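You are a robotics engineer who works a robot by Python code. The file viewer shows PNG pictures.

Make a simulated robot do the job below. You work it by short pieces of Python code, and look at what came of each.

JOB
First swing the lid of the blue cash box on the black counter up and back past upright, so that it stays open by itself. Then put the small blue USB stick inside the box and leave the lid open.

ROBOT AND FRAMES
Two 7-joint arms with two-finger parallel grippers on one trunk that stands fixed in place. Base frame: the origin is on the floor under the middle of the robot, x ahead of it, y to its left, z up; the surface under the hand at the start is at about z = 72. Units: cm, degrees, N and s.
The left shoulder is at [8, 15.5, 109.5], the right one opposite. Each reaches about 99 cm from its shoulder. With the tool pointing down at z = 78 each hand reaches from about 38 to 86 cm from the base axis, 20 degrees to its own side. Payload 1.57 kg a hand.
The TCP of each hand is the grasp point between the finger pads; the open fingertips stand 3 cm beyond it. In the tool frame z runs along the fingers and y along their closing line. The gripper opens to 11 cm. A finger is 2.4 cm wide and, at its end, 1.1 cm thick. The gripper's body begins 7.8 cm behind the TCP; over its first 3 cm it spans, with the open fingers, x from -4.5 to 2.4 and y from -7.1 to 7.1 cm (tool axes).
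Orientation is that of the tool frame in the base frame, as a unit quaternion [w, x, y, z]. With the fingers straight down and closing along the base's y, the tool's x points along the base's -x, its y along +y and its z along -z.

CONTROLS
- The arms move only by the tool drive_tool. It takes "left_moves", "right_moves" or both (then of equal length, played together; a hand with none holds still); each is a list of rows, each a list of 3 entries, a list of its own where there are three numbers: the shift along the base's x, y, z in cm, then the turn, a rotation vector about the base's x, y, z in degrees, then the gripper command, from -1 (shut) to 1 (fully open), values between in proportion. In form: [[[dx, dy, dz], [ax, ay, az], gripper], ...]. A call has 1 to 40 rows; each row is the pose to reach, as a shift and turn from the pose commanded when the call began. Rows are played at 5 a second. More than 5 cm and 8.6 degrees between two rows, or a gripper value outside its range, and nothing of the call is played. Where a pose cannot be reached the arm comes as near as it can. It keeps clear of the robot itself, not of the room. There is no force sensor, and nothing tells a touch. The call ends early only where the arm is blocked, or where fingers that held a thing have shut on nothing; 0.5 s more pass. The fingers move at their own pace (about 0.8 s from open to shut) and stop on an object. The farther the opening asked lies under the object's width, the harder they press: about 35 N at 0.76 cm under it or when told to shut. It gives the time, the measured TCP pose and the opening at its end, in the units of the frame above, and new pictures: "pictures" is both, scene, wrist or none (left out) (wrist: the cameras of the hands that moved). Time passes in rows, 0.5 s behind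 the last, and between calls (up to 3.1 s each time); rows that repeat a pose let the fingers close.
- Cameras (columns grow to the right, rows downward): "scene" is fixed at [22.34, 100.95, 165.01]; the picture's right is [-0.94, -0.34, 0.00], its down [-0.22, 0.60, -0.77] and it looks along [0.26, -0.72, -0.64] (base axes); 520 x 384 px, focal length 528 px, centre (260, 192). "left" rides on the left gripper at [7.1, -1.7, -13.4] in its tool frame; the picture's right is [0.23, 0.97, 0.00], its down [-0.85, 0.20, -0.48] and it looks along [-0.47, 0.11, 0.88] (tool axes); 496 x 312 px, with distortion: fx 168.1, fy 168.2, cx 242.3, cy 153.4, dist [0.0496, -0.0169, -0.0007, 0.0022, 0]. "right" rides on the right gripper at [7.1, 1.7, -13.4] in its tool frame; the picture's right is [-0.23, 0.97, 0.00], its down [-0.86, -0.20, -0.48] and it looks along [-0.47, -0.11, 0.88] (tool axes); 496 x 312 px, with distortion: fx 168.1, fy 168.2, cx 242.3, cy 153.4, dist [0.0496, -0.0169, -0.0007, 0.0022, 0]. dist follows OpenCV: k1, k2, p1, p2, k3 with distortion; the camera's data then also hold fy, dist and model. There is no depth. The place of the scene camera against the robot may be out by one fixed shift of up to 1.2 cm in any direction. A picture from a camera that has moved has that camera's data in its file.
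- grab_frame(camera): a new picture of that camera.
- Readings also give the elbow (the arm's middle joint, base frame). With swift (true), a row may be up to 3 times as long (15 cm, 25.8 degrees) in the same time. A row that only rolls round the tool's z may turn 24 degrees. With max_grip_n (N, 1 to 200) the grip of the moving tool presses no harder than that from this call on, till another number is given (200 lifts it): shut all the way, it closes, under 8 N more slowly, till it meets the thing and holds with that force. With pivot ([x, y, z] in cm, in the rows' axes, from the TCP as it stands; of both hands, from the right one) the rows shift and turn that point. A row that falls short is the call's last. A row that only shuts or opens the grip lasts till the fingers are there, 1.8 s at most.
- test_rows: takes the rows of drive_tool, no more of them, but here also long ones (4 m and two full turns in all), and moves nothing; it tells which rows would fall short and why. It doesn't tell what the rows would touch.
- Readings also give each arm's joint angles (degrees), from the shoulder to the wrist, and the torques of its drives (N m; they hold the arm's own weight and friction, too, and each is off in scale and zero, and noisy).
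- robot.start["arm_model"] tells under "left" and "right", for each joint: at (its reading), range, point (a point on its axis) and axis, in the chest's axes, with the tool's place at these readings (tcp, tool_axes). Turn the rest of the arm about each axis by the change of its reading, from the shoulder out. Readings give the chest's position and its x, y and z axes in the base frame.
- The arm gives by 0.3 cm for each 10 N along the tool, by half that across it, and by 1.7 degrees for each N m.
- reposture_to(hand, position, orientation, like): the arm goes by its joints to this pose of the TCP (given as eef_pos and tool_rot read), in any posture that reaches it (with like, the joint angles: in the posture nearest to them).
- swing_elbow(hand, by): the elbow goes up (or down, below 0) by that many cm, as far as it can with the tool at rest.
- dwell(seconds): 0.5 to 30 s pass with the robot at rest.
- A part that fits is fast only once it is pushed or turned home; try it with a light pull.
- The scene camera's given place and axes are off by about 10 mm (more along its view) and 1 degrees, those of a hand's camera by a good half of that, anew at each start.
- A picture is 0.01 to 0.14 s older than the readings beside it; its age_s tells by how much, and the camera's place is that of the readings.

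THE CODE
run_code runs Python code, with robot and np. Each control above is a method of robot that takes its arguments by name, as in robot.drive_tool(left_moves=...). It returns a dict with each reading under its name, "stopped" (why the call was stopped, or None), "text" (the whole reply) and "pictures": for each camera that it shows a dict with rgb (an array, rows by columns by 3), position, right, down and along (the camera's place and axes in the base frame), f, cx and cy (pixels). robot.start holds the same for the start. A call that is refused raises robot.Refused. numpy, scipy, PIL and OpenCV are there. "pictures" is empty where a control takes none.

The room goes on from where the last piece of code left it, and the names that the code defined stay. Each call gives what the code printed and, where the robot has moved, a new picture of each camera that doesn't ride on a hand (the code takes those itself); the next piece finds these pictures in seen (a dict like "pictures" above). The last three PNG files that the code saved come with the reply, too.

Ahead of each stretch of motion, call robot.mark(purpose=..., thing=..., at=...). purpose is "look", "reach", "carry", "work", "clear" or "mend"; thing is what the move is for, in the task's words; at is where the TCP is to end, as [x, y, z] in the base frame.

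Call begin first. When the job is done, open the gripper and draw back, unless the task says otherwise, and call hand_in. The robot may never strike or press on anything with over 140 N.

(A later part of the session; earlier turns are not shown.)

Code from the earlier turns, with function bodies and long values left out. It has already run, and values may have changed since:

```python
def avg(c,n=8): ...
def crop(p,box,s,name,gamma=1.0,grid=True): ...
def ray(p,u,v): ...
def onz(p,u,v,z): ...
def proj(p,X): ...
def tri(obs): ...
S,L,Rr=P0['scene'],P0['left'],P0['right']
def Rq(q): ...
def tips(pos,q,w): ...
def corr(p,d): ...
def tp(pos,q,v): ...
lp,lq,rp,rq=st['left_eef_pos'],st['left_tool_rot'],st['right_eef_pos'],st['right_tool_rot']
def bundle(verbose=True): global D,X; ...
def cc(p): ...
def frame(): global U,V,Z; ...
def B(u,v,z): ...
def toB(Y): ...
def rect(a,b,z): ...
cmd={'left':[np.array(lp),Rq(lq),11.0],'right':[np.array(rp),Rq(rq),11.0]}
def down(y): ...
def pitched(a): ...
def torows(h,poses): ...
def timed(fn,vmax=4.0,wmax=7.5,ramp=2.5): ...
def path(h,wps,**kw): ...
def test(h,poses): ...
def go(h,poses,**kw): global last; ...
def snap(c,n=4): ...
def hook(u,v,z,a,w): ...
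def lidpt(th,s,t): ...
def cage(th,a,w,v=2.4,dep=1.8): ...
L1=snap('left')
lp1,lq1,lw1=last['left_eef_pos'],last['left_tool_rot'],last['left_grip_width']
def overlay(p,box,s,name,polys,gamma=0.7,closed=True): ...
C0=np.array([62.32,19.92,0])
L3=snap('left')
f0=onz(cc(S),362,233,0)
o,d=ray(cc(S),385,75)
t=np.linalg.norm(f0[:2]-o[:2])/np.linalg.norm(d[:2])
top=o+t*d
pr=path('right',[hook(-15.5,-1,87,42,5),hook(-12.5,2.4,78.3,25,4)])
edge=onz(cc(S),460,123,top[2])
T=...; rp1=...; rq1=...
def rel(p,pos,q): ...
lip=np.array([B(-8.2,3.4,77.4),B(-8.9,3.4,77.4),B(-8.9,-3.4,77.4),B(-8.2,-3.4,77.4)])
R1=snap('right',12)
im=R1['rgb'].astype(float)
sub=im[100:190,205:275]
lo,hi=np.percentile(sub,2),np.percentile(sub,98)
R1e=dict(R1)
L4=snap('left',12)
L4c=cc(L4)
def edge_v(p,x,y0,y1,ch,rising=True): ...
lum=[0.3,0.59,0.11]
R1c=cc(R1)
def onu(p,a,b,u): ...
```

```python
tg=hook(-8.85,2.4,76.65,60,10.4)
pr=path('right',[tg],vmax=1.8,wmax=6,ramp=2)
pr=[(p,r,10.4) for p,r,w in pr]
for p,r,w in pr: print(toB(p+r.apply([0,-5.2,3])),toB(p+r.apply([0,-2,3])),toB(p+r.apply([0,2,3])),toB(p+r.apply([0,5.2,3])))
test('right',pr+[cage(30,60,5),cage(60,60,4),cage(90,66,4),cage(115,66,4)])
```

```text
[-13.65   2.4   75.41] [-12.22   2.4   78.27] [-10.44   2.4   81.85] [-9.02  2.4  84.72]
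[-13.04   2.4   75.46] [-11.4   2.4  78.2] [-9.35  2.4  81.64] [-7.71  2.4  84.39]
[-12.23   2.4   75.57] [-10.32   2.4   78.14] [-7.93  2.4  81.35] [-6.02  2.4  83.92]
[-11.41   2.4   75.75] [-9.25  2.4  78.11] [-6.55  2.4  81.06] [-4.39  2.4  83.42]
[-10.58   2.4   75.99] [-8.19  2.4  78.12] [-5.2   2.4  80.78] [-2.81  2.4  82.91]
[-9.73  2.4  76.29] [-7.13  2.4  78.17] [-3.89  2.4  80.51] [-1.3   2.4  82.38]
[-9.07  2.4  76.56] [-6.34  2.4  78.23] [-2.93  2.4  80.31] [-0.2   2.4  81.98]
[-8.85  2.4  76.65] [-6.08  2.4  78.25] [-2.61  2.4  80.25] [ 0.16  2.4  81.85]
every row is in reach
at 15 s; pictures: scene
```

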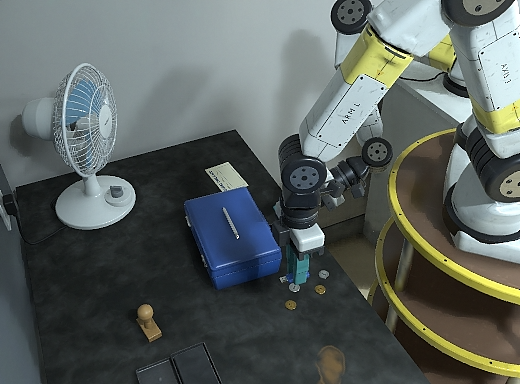

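```python
tg=hook(-9.0,2.4,76.65,60,10.8)
pr=[(p,r,10.8) for p,r,w in path('right',[tg],vmax=1.8,wmax=6,ramp=2)]
robot.mark(purpose='reach',thing='lid of the blue cash box',at=tg[0].tolist())
go('right',pr)
def rlook(th=0,extra=[]):
    global Rn,Ln,Sn,T
    Rn=snap('right',8);Ln=snap('left',8);Sn=snap('scene',4)
    T=tips(last['right_eef_pos'],last['right_tool_rot'],last['right_grip_width'])
    print('tips',[toB(T[i]) for i in (0,3,4,7)])
rlook()
lip=np.array([B(-8.32,3.3,77.9),B(-8.82,3.3,77.9),B(-8.82,-3.3,77.9),B(-8.32,-3.3,77.9)])
crop(Rn,(0,0,496,312),3,'a.png',0.7)
overlay(cc(Rn),(140,90,260,200),9,'b.png',[lip,T[:4],rect(8.32,12.4,77.56)],0.5)
crop(Ln,(20,0,140,90),11,'c.png',0.6);
```

```text
8 rows; stopped: None | t 16.9 pos [56.26, 17.68, 82.01] err [-0.09 -0.23  0.06] rot err [-0.22 -0.    0.07] w 10.8 
 q [-12.3, 53.3, 24.0, 114.4, 58.6, -21.0, 9.1] tau [-2.42, -19.9, 3.75, -3.02, -0.23, -0.53, -0.15] elbow [40.57, -10.43, 131.12]
tips [array([-9.23,  3.47, 76.72]), array([-9.23,  1.07, 76.72]), array([ 0.13,  3.49, 82.09]), array([ 0.14,  1.09, 82.1 ])]
at 17 s; pictures: scene, a.png, b.png, c.png
```

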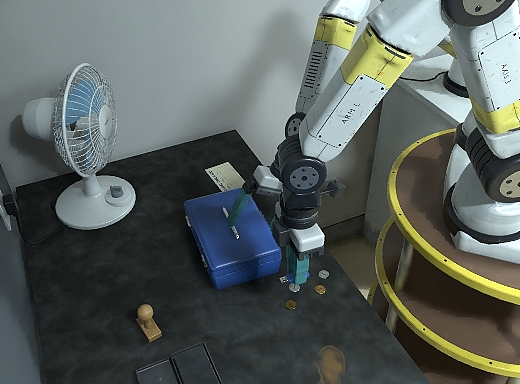

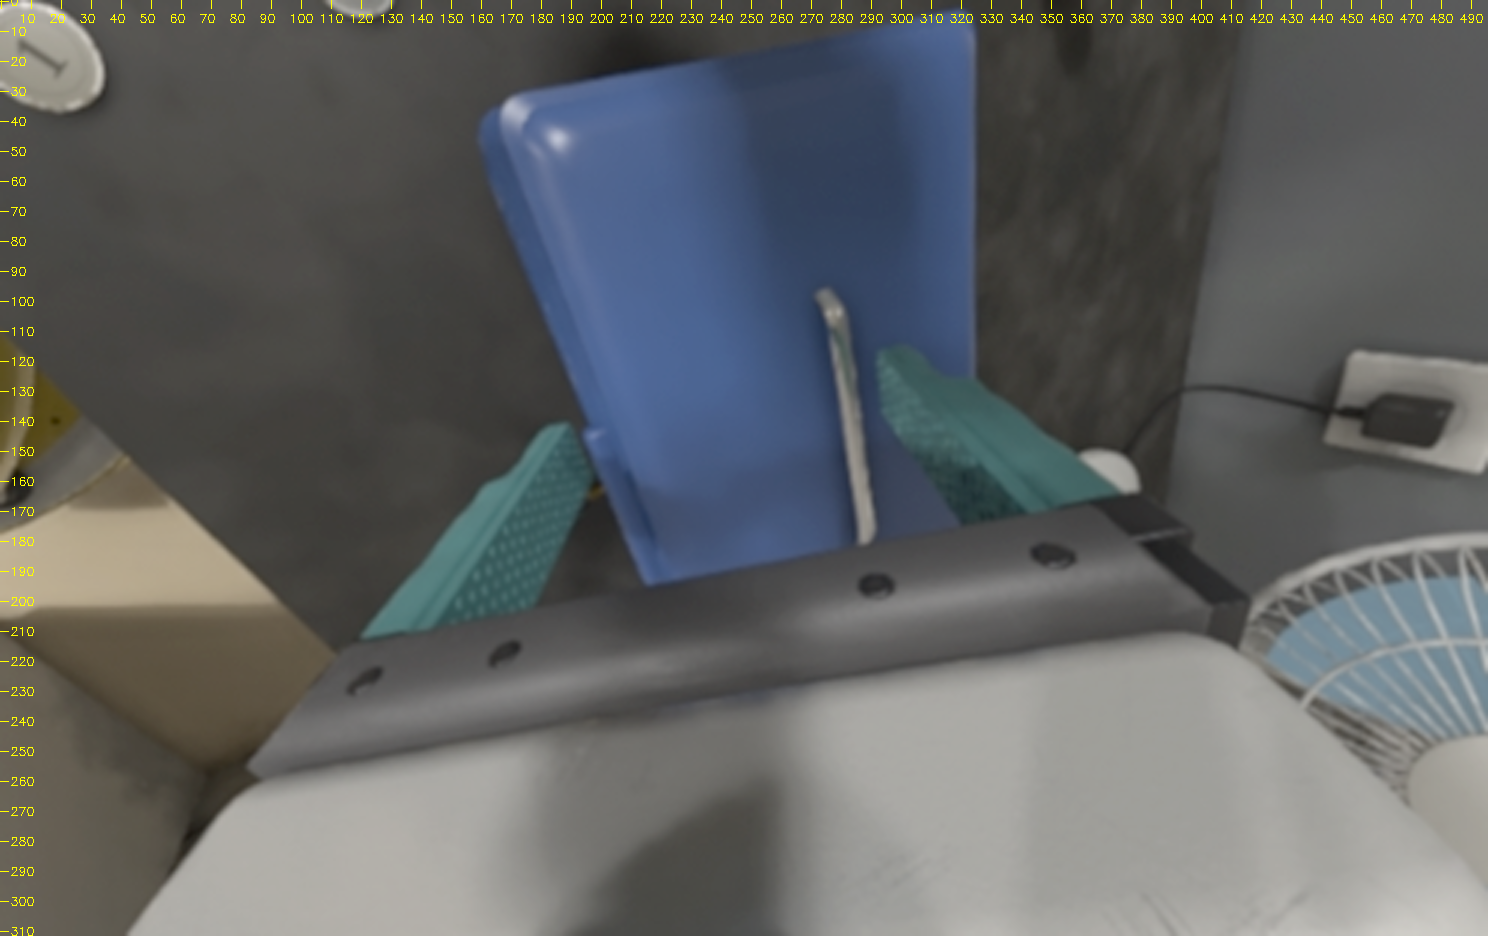

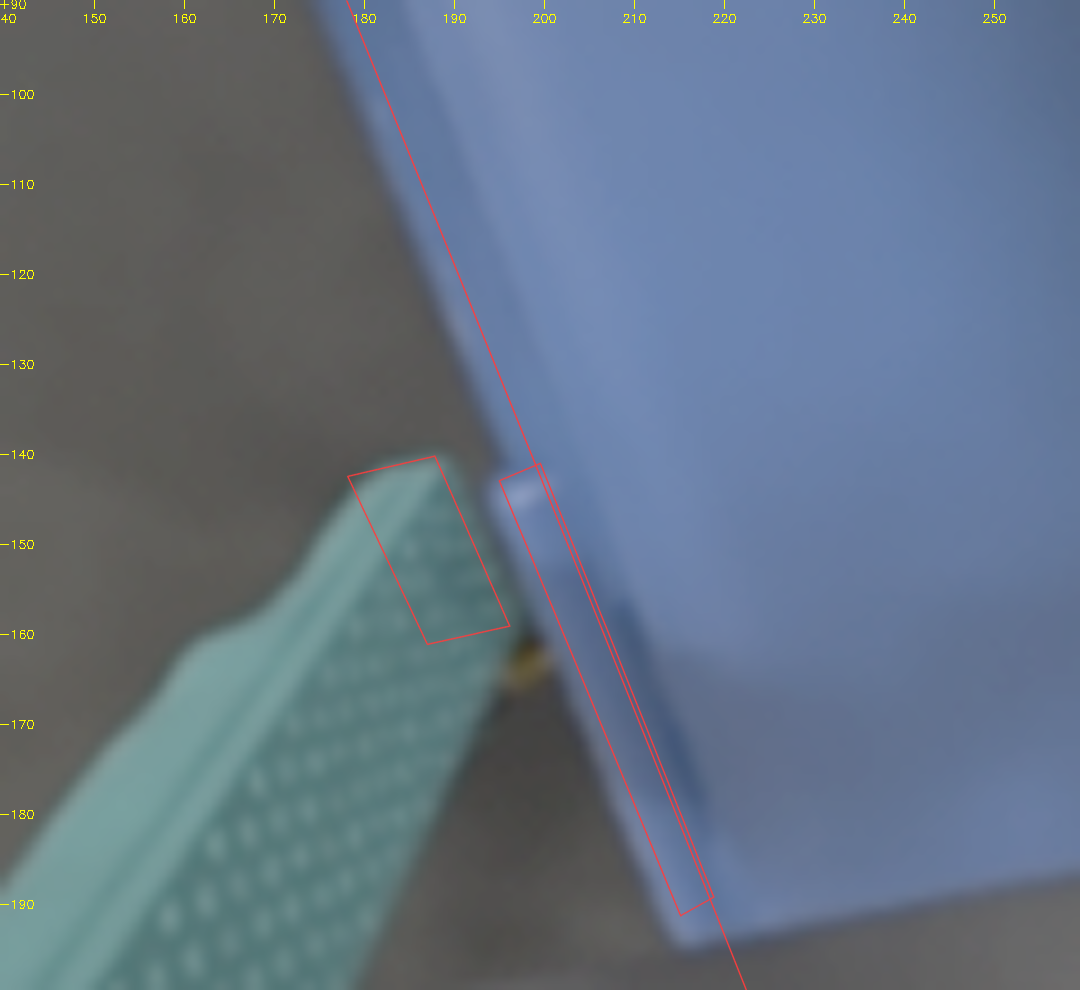

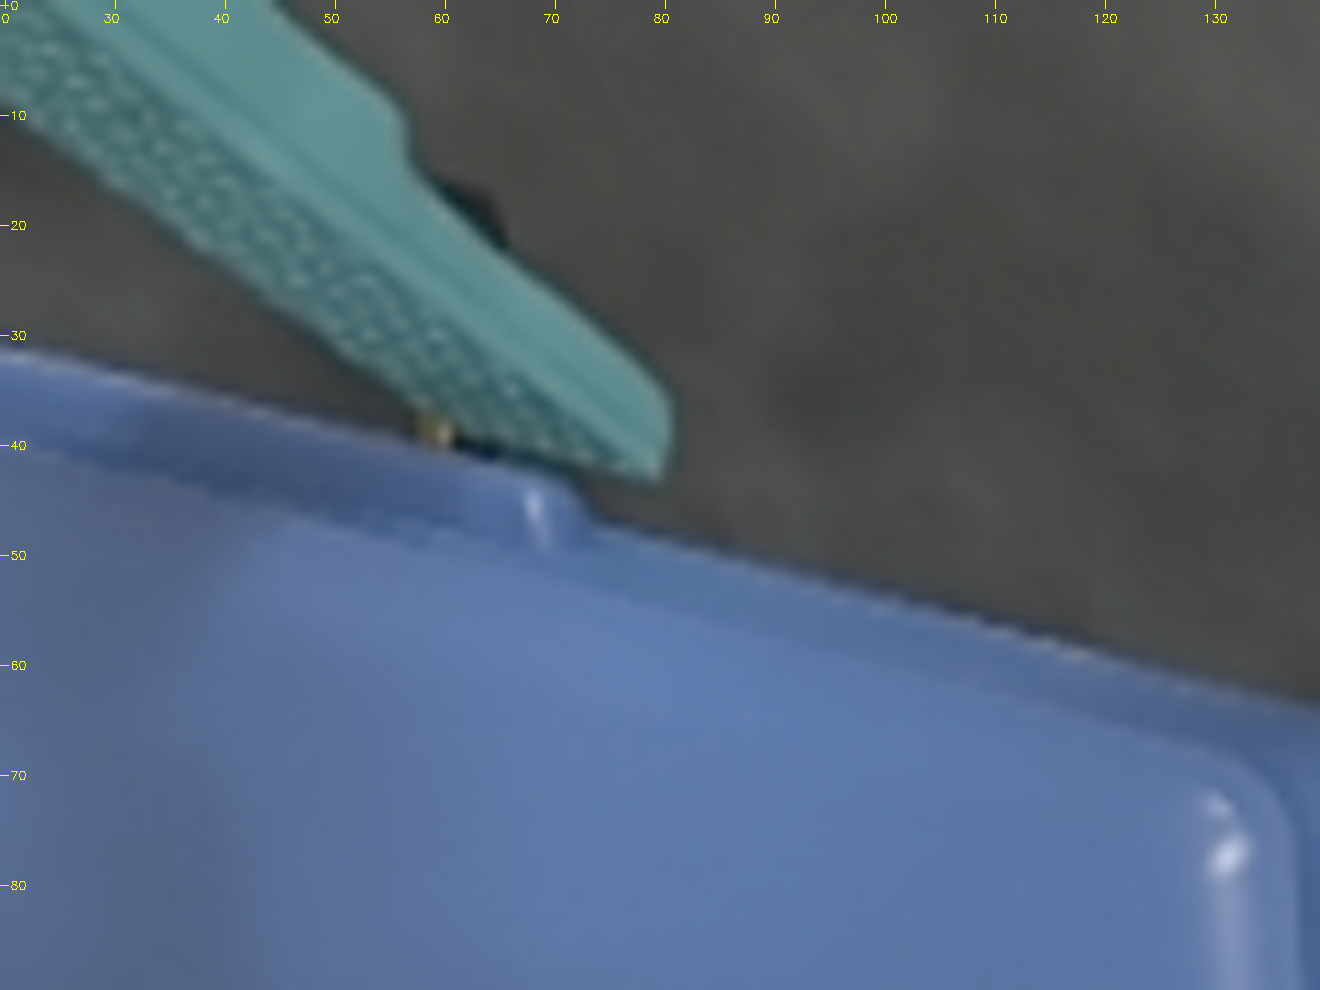

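```python
Lc,Rc=cc(Ln),cc(Rn)
for x in (75,77): 
    y=edge_v(Ln,x,40,46,lum); print('L finger',toB(onz(Lc,x,y,76.75)))
for x in (82,90): 
    yy=int(29+x*0.245+0.5); y=edge_v(Ln,x,yy-3,yy+4,lum); print('L wall',toB(onz(Lc,x,y,77.5)))
def edge_h(p,y,x0,x1,ch):
    return edge_v({'rgb':p['rgb'].transpose(1,0,2)},y,x0,x1,ch)
print(toB(Rc['position']))
for y in (100,115,130):
    xx=int(178.5+(y-100)*0.42); x=edge_h(Rn,y,xx-4,xx+5,[-1,0,1]); print('R wall',x,toB(onz(Rc,x,y,77.56)))
for y in (172,182):
    xx=int(204.5+(y-172)*0.45); x=edge_h(Rn,y,xx-4,xx+5,[-1,0,1]); print('R lip',x,toB(onz(Rc,x,y,78.2)))
print('R finger',toB(onz(Rc,190.3,142,76.75)),toB(onz(Rc,197.5,158.5,76.75)))
print('hinge',toB(tri([(cc(S),205.5,266.3),(cc(L1),289,57.5)])[0]),toB(tri([(cc(S),201.3,254.5),(cc(L1),272,2)])[0]))
print([toB(onz(cc(L1),a,b,77.56)) for a,b in [(285.8,59),(269,3)]])
```

```text
L finger [-8.86  3.11 76.75]
L finger [-8.92  3.37 76.75]
L wall [-8.35  4.45 77.5 ]
L wall [-8.37  5.43 77.5 ]
[-11.13   9.28  94.63]
R wall 178.99999999992858 [-8.6   7.55 77.56]
R wall 185.02941176470415 [-8.62  6.13 77.56]
R wall 191.39705882350606 [-8.6   4.57 77.56]
R lip 205.249999999975 [-9.05 -0.14 78.2 ]
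R lip 209.35937499997755 [-9.06 -1.55 78.2 ]
R finger [-9.08  3.18 76.75] [-9.07  1.06 76.75]
hinge [ 8.73  9.08 77.86] [ 8.65  5.24 77.79]
[array([ 8.92,  9.09, 77.56]), array([ 8.83,  5.16, 77.56])]
at 17 s; pictures: none, as the robot has not moved
```

```python
H=np.array([8.45,77.6])
def lift(th,a,d,w,v=2.4,s=17.45,t=0.35):
    P_=lidpt(th,s,t)+d*np.array([np.cos(np.radians(a)),-np.sin(np.radians(a))])
    return hook(P_[0],v,P_[1],a,w)
pr=[hook(-8.65,2.4,76.65,60,10.8),hook(-8.42,2.4,76.7,60,10.8)]+[lift(th,60,1.15,10.8) for th in (0.2,1.5,3.5,6)]
print([toB(p+r.apply([0,-5.4,3])) for p,r,w in pr])
robot.mark(purpose='work',thing='lid of the blue cash box',at=pr[-1][0].tolist())
go('right',pr)
rlook()
crop(Rn,(0,0,496,312),3,'a.png',0.7)
crop(Sn,(160,160,300,300),7,'b.png',0.7)
crop(Ln,(0,0,180,180),7,'c.png',0.6);
```

```text
[array([-8.65,  2.4 , 76.65]), array([-8.42,  2.4 , 76.7 ]), array([-8.42,  2.4 , 77.01]), array([-8.41,  2.4 , 77.41]), array([-8.37,  2.4 , 78.02]), array([-8.29,  2.4 , 78.78])]
6 rows; stopped: None | t 18.5 pos [56.73, 18.16, 84.14] err [-0.15 -0.21  0.07] rot err [-0.33  0.29  0.1 ] w 10.84 
 q [-15.7, 50.1, 20.6, 113.5, 65.5, -17.2, 4.9] tau [-2.63, -22.02, 3.8, -5.26, -0.45, -0.48, -0.1] elbow [38.87, -9.42, 133.15]
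tips [array([-8.61,  3.53, 78.86]), array([-8.61,  1.13, 78.86]), array([ 0.82,  3.55, 84.2 ]), array([ 0.82,  1.15, 84.21])]
at 19 s; pictures: scene, a.png, b.png, c.png
```

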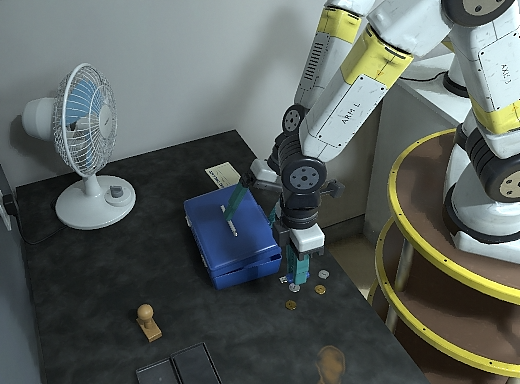

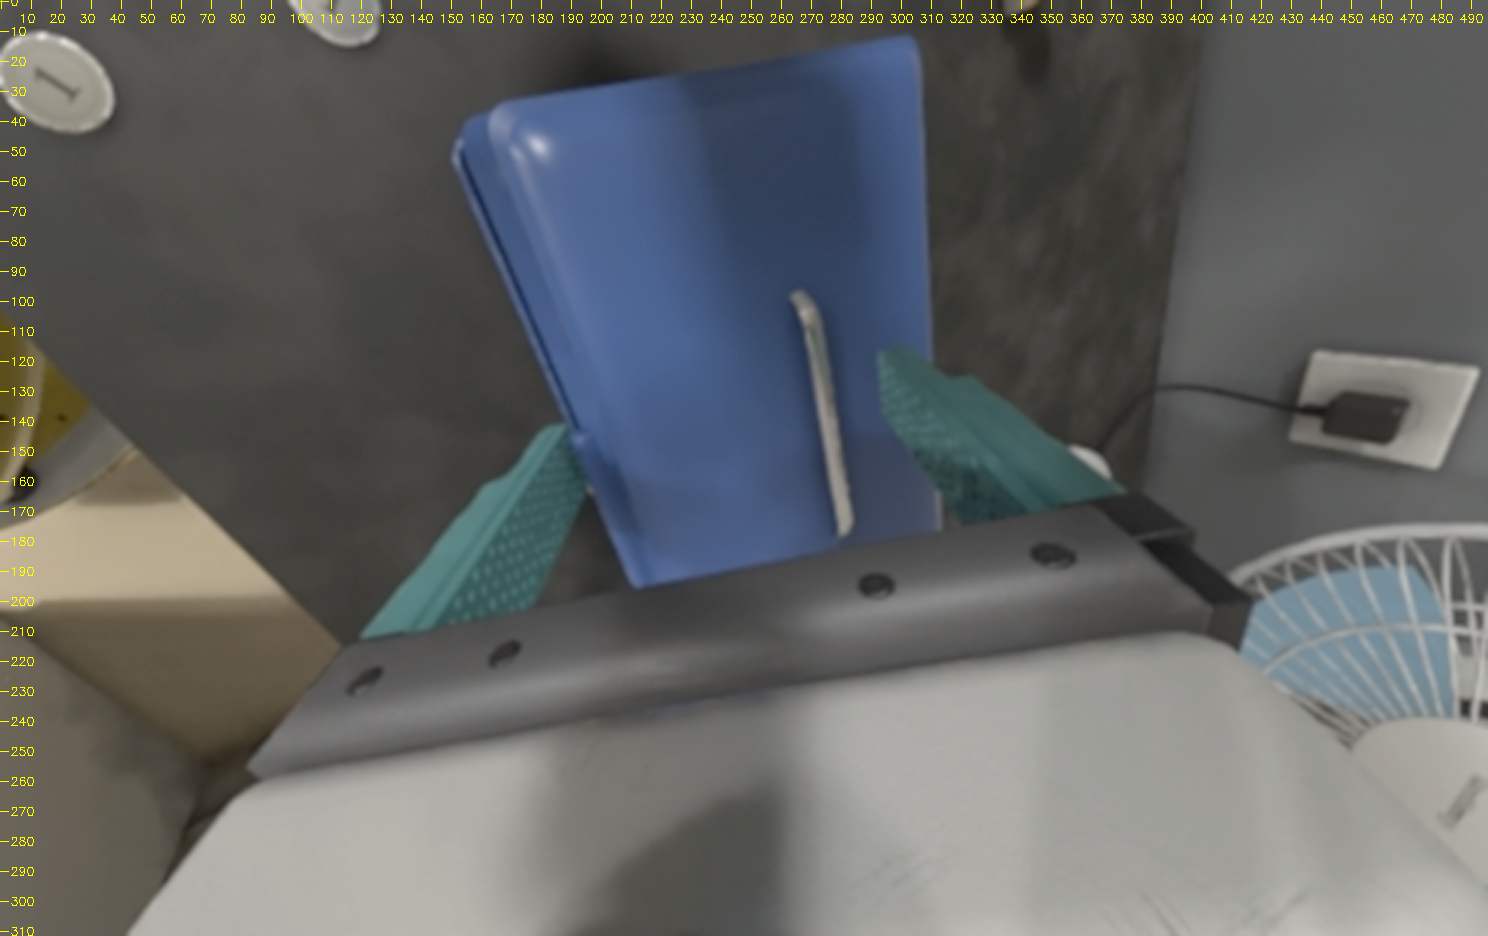

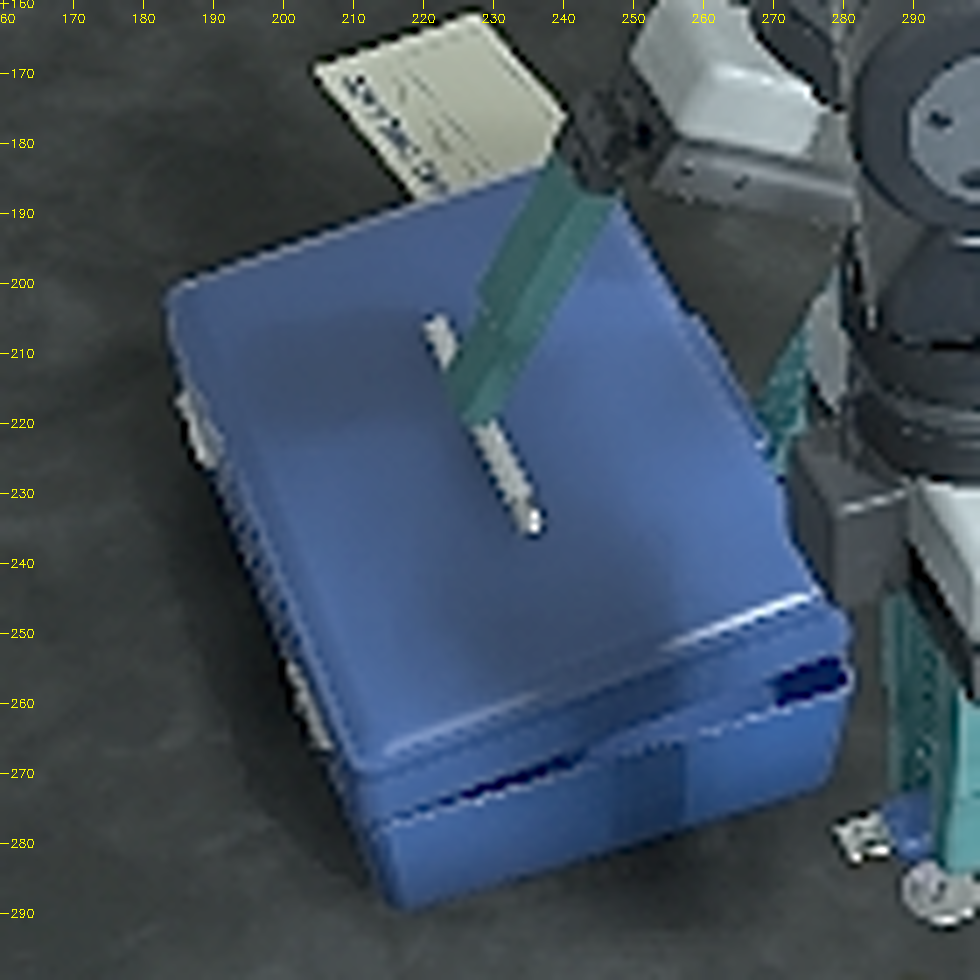

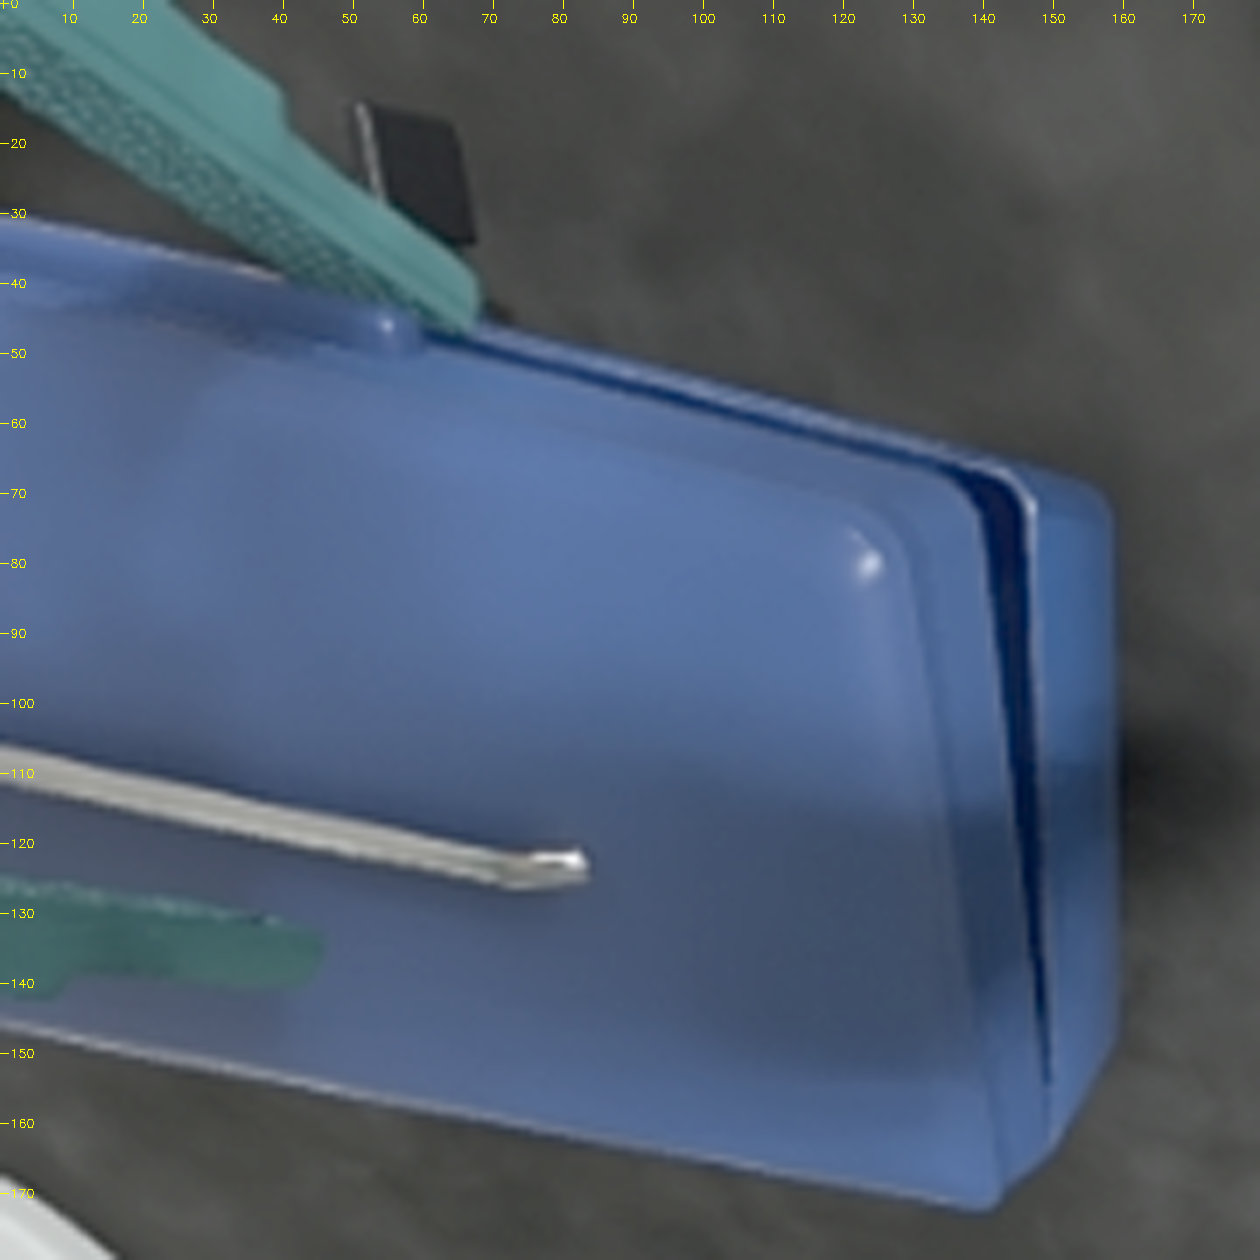

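```python
Lc,Rc=cc(Ln),cc(Rn)
def onv(p,a,b,v):
    o,d=ray(p,a,b); return toB(o+d*(v-(o-C0)@V)/(d@V))
print('lip hl before',onv(Lc,68.2,44.8,3.0),'now',onv(Lc,55.3,46,3.0))
print('lid corner before',onv(Lc,147,72,12.3),'now',onv(Lc,139,72,12.3))
print('finger before',onv(Lc,79.3,43.6,3.65),'now',onv(Lc,66.3,47.3,3.65))
print('rim now',onv(Lc,90,54.3,6.8),toB(onz(Lc,90,54.3,79.3)),toB(onz(Lc,70,49.3,79.3)), 'lip',toB(onz(Lc,30,36.3,79.9)))
```

```text
lip hl before [-8.5   3.   77.75] now [-8.28  3.   79.59]
lid corner before [-7.56 12.3  76.86] now [-7.69 12.3  78.98]
finger before [-8.86  3.65 76.77] now [-8.33  3.65 78.86]
rim now [-8.33  6.8  79.42] [-8.31  6.71 79.3 ] [-8.28  4.42 79.3 ] lip [-8.71  0.56 79.9 ]
at 19 s; pictures: none, as the robot has not moved
```

```python
ths=[8,12,17,23,29,35,41,47,51.5,54]
pr=[lift(th,60,float(np.interp(th,[6,20,30,40,54],[1.15,1.25,1.5,1.95,2.7])),10.8) for th in ths]
robot.mark(purpose='work',thing='lid of the blue cash box',at=pr[-1][0].tolist())
go('right',pr)
rlook()
Hc=np.array([8.63,77.6])
def lidpoly(th,t=0,s0=0.35,s1=16.95,b=12.45):
    a=lidpt(th,s0,t)-H+Hc; c=lidpt(th,s1,t)-H+Hc
    return np.array([B(a[0],-b,a[1]),B(a[0],b,a[1]),B(c[0],b,c[1]),B(c[0],-b,c[1])])
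overlay(cc(Rn),(0,0,496,312),3,'a.png',[lidpoly(55),rect(8.32,12.45,77.55)],0.7)
overlay(cc(Sn),(150,130,320,300),6,'b.png',[lidpoly(55),rect(8.32,12.45,77.55)],0.7)
overlay(cc(Ln),(0,0,200,240),5,'c.png',[lidpoly(55),rect(8.32,12.45,77.55)],0.6);
```

```text
10 rows; stopped: None | t 20.9 pos [62.94, 23.67, 94.87] err [-0.07 -0.03 -0.01] rot err [-0.27  0.15  0.08] w 10.79 
 q [-13.3, 48.4, 31.9, 95.5, 116.6, -28.4, -48.1] tau [-2.17, -21.18, 4.83, -5.66, -0.23, 0.43, -0.17] elbow [37.87, -10.01, 134.18]
tips [array([-0.27,  3.61, 89.59]), array([-0.27,  1.21, 89.59]), array([ 9.1 ,  3.63, 94.94]), array([ 9.1 ,  1.23, 94.94])]
at 21 s; pictures: scene, a.png, b.png, c.png
```

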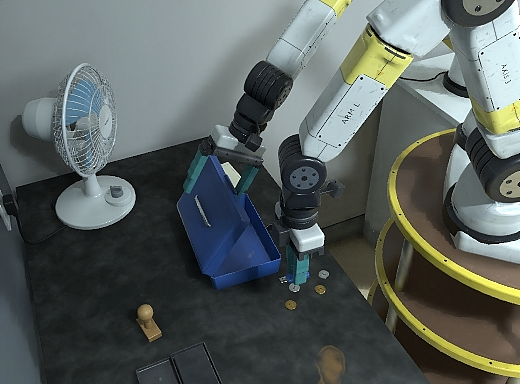

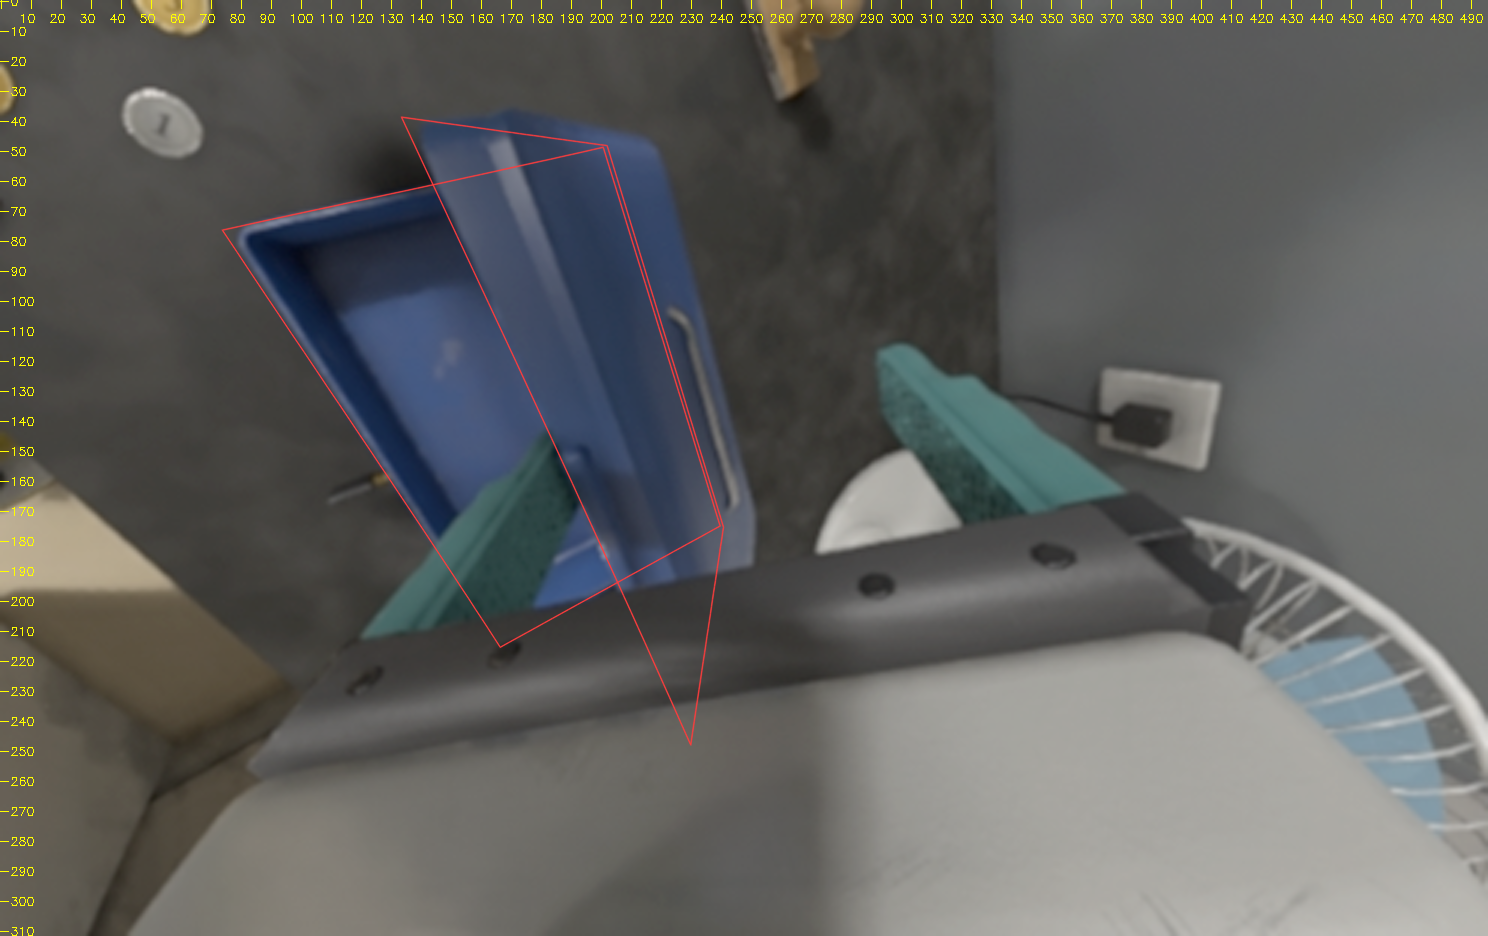

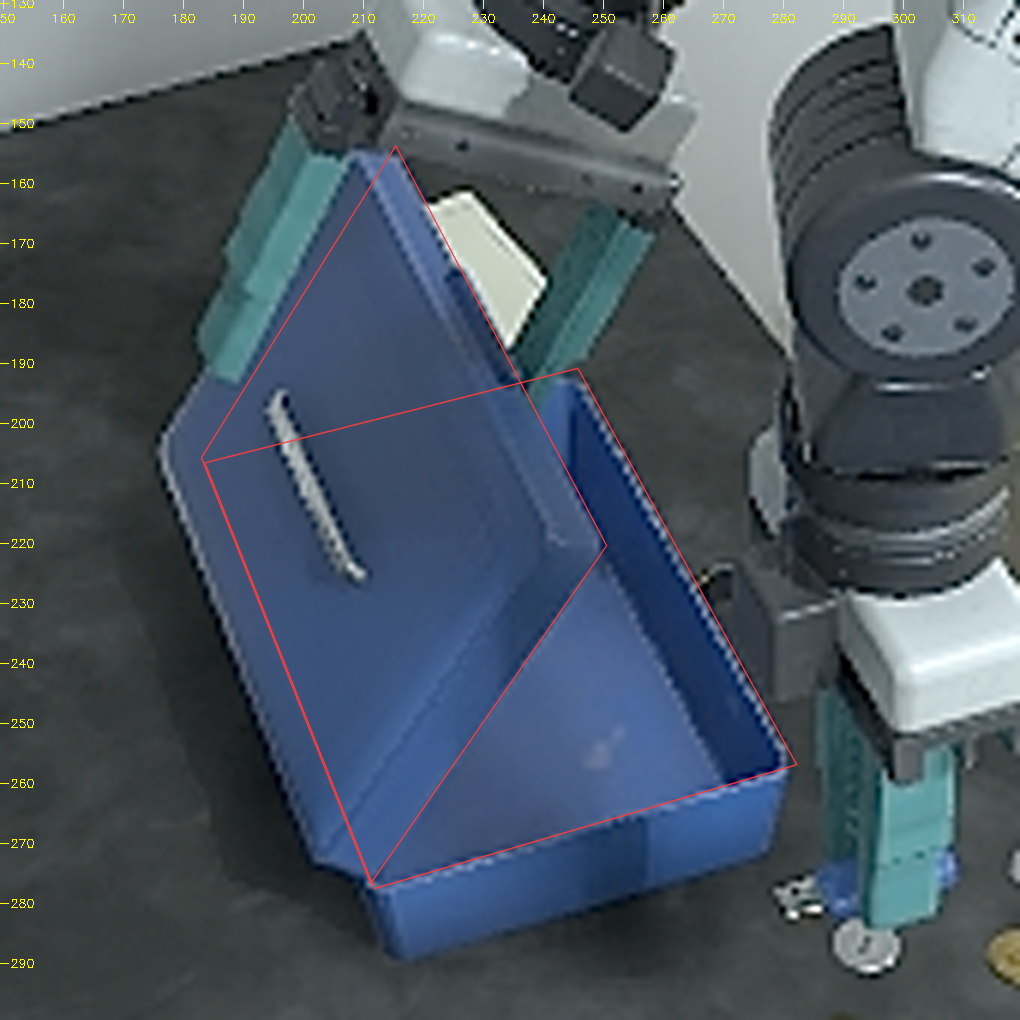

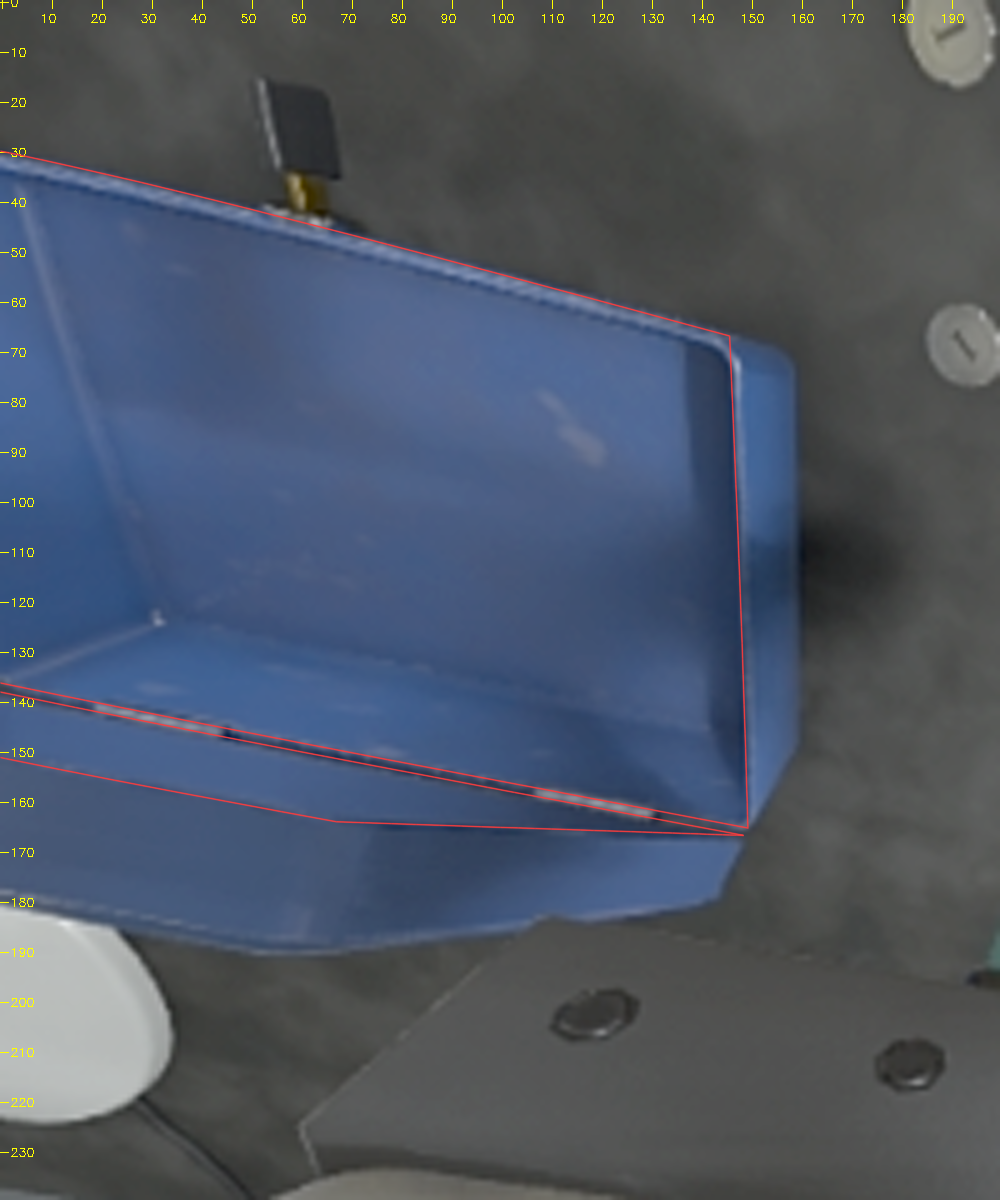

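```python
def catch(th,a,w,d=1.4,v=2.4):
    ar=np.radians(a); F2=lidpt(th,16.7,2.55)+d*np.array([np.cos(ar),-np.sin(ar)]); F1=F2-w*np.array([np.sin(ar),np.cos(ar)])
    return hook(F1[0],v,F1[1],a,w)
ths=[76,78,80.5,83.5,87,90.5,94,97.5,100.5,103,104]
pr=[catch(th,float(np.interp(th,[75,104],[60,68])),6.2,float(np.interp(th,[75,85],[0.8,1.5]))) for th in ths]
print(toB(cmd['right'][0]),[toB(p[0]) for p in pr])
test('right',pr+[catch(t,68,6.2,1.4) for t in (108,112,116,120)])
```

```text
[ 3.    2.4  94.88] [array([ 3.14,  2.4 , 94.73]), array([ 3.8 ,  2.4 , 94.69]), array([ 4.62,  2.4 , 94.61]), array([ 5.6 ,  2.4 , 94.46]), array([ 6.68,  2.4 , 94.36]), array([ 7.7 ,  2.4 , 94.28]), array([ 8.72,  2.4 , 94.15]), array([ 9.72,  2.4 , 93.95]), array([10.56,  2.4 , 93.73]), array([11.25,  2.4 , 93.51]), array([11.53,  2.4 , 93.42])]
every row is in reach
at 21 s; pictures: scene
```

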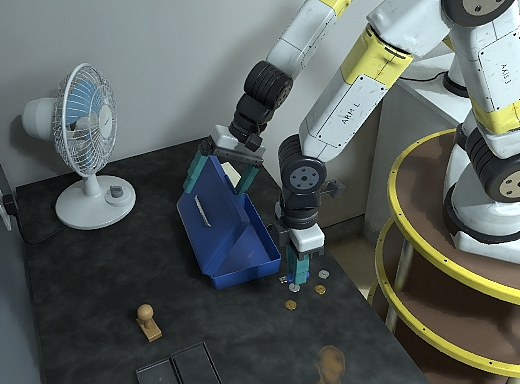

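```python
robot.mark(purpose='work',thing='lid of the blue cash box',at=pr[-1][0].tolist())
go('right',pr)
rlook()
crop(Rn,(0,0,496,312),3,'a.png',0.7)
overlay(cc(Sn),(120,110,300,300),6,'b.png',[lidpoly(90),lidpoly(100),rect(8.32,12.45,77.55)],0.7)
overlay(cc(Ln),(0,0,200,312),4,'c.png',[lidpoly(90),lidpoly(100),rect(8.32,12.45,77.55)],0.6);
```

```text
11 rows; stopped: None | t 23.5 pos [69.54, 29.22, 93.52] err [ 0.09 -0.07  0.1 ] rot err [-0.03  0.42 -0.01] w 6.22 
 q [-17.4, 65.6, 39.3, 63.6, 126.3, -50.5, -68.0] tau [-2.17, -24.51, 4.39, -4.11, 0.06, -0.24, -0.16] elbow [42.56, -4.53, 124.83]
tips [array([ 9.77,  3.5 , 89.59]), array([ 9.77,  1.1 , 89.58]), array([15.55,  3.49, 91.89]), array([15.55,  1.09, 91.87])]
at 24 s; pictures: scene, a.png, b.png, c.png
```

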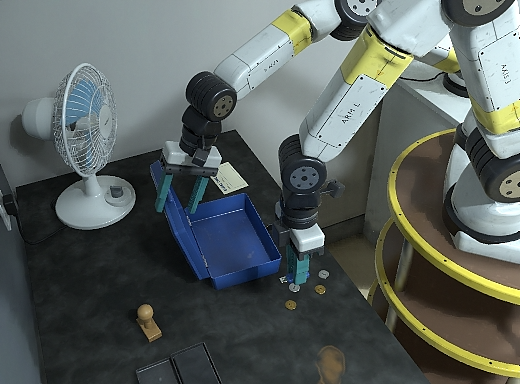

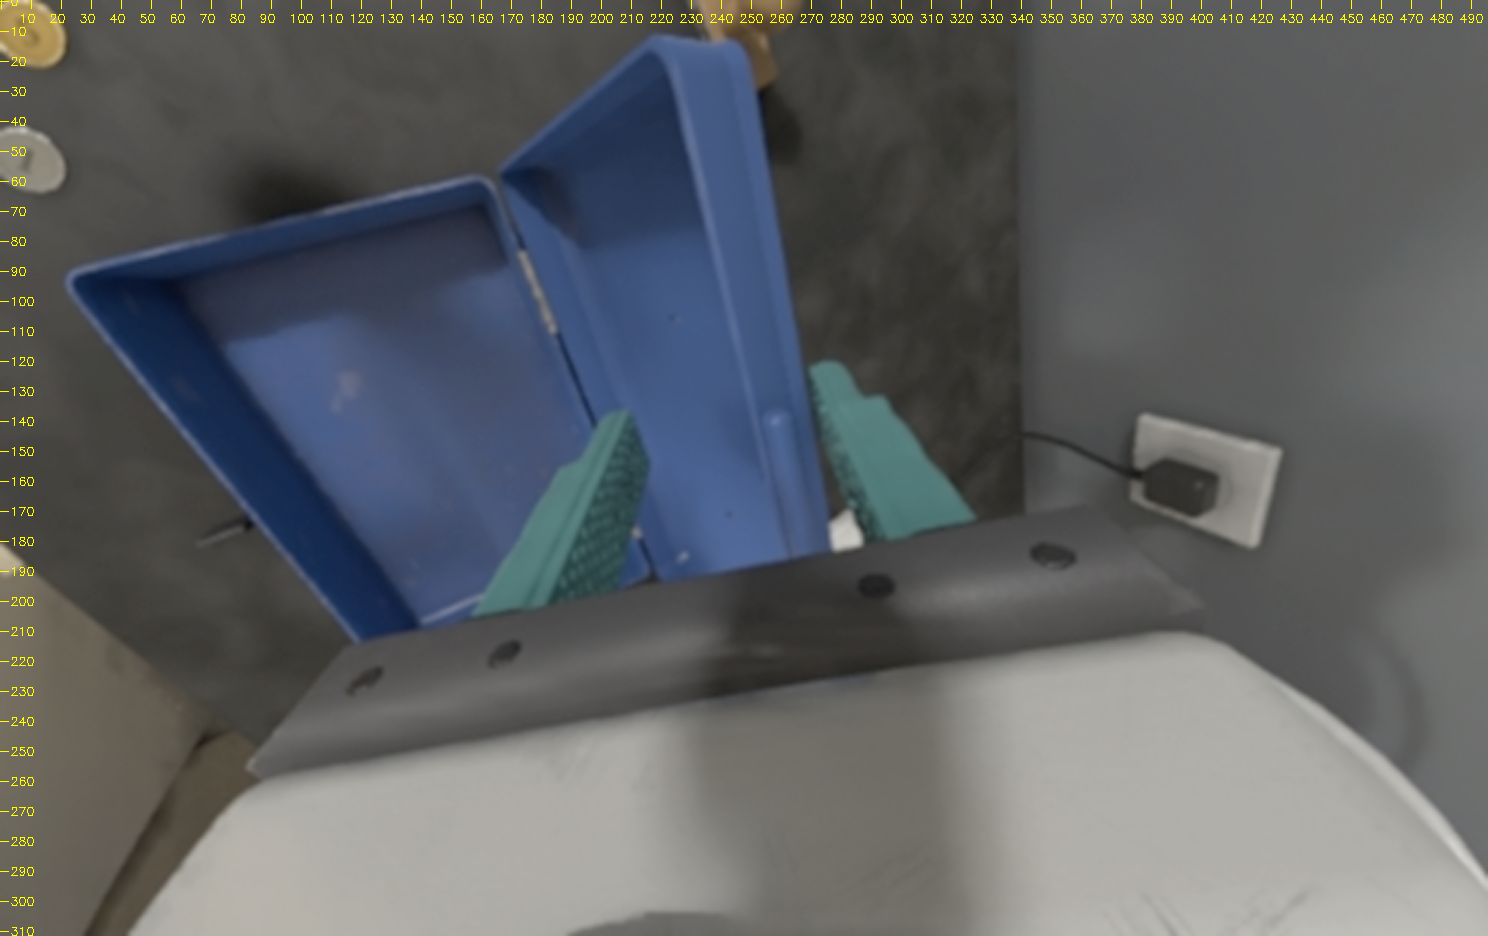

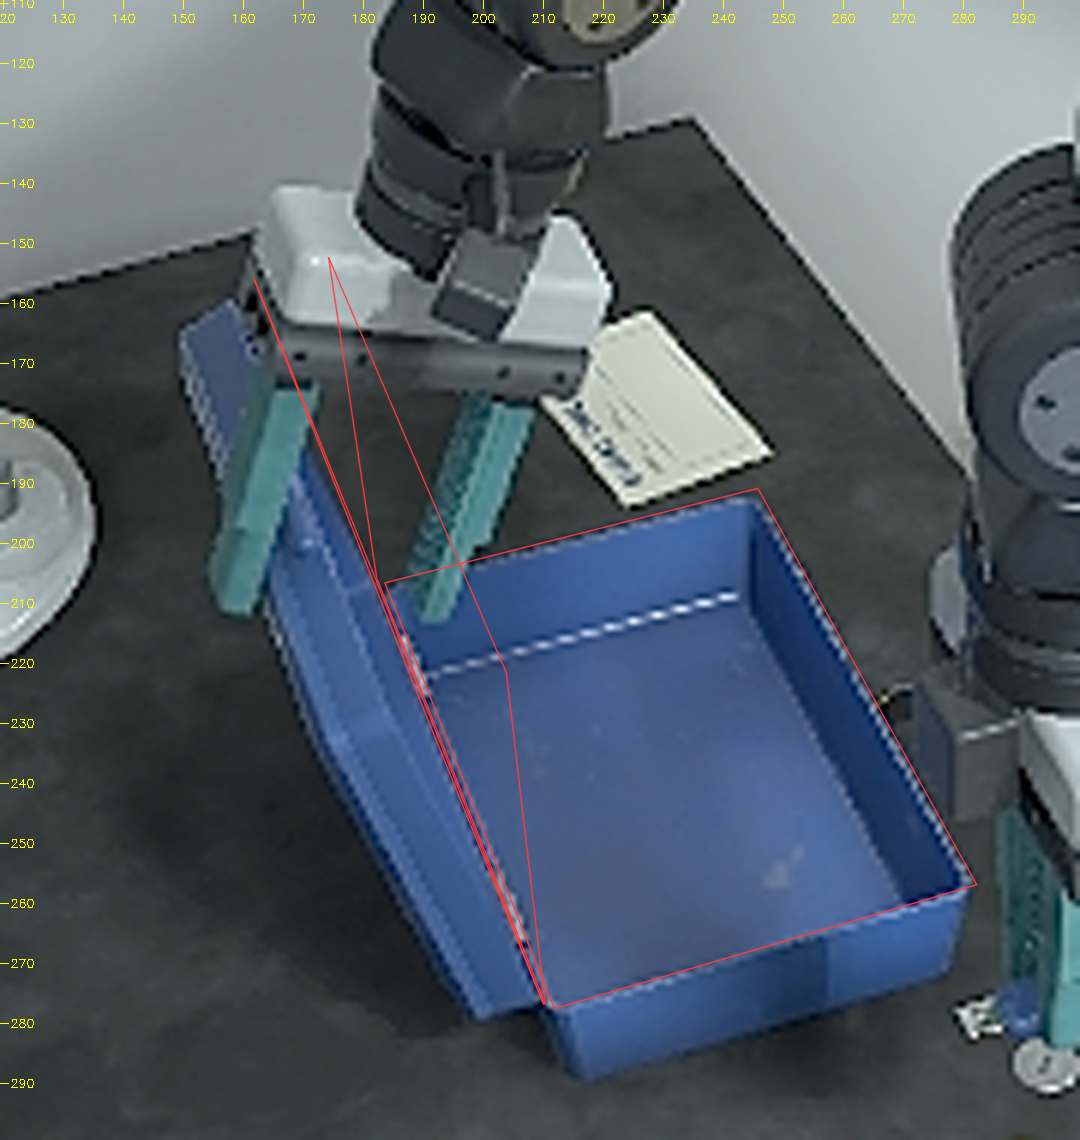

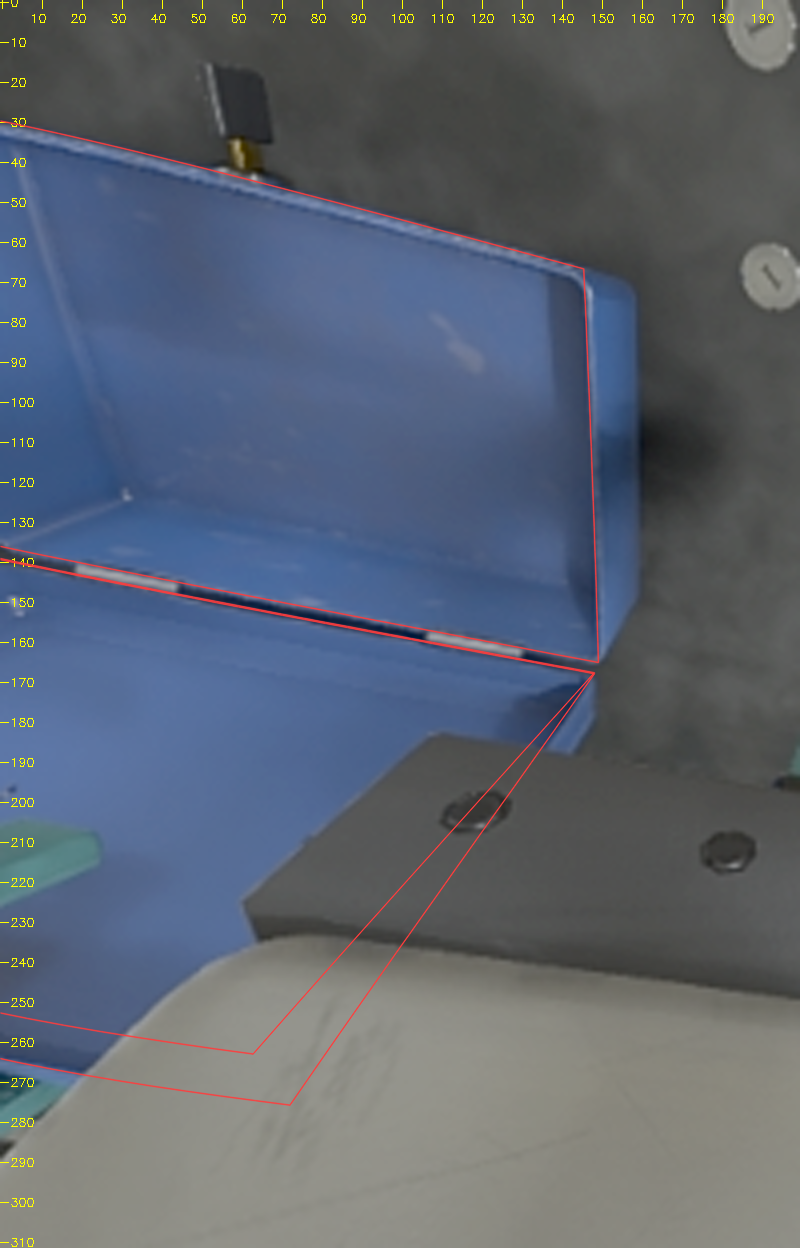

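```python
pr=[catch(t,68,6.2,1.4) for t in (105.5,108,111,113.5,115)]
robot.mark(purpose='work',thing='lid of the blue cash box',at=pr[-1][0].tolist())
go('right',pr)
rlook()
crop(Rn,(0,0,496,312),3,'a.png',0.7)
overlay(cc(Sn),(120,110,300,300),6,'b.png',[lidpoly(105),lidpoly(115),rect(8.32,12.45,77.55)],0.7)
```

```text
5 rows; stopped: None | t 25.2 pos [71.53, 31.11, 92.03] err [-0.04 -0.03  0.05] rot err [-0.14  0.45  0.08] w 6.15 
 q [-20.0, 71.2, 39.8, 53.6, 126.5, -53.3, -72.1] tau [-1.99, -27.13, 4.16, -4.2, -0.12, 0.2, -0.09] elbow [42.95, -2.07, 121.92]
tips [array([12.53,  3.61, 88.11]), array([12.54,  1.21, 88.11]), array([18.25,  3.61, 90.37]), array([18.26,  1.21, 90.37])]
at 25 s; pictures: scene, a.png, b.png
```

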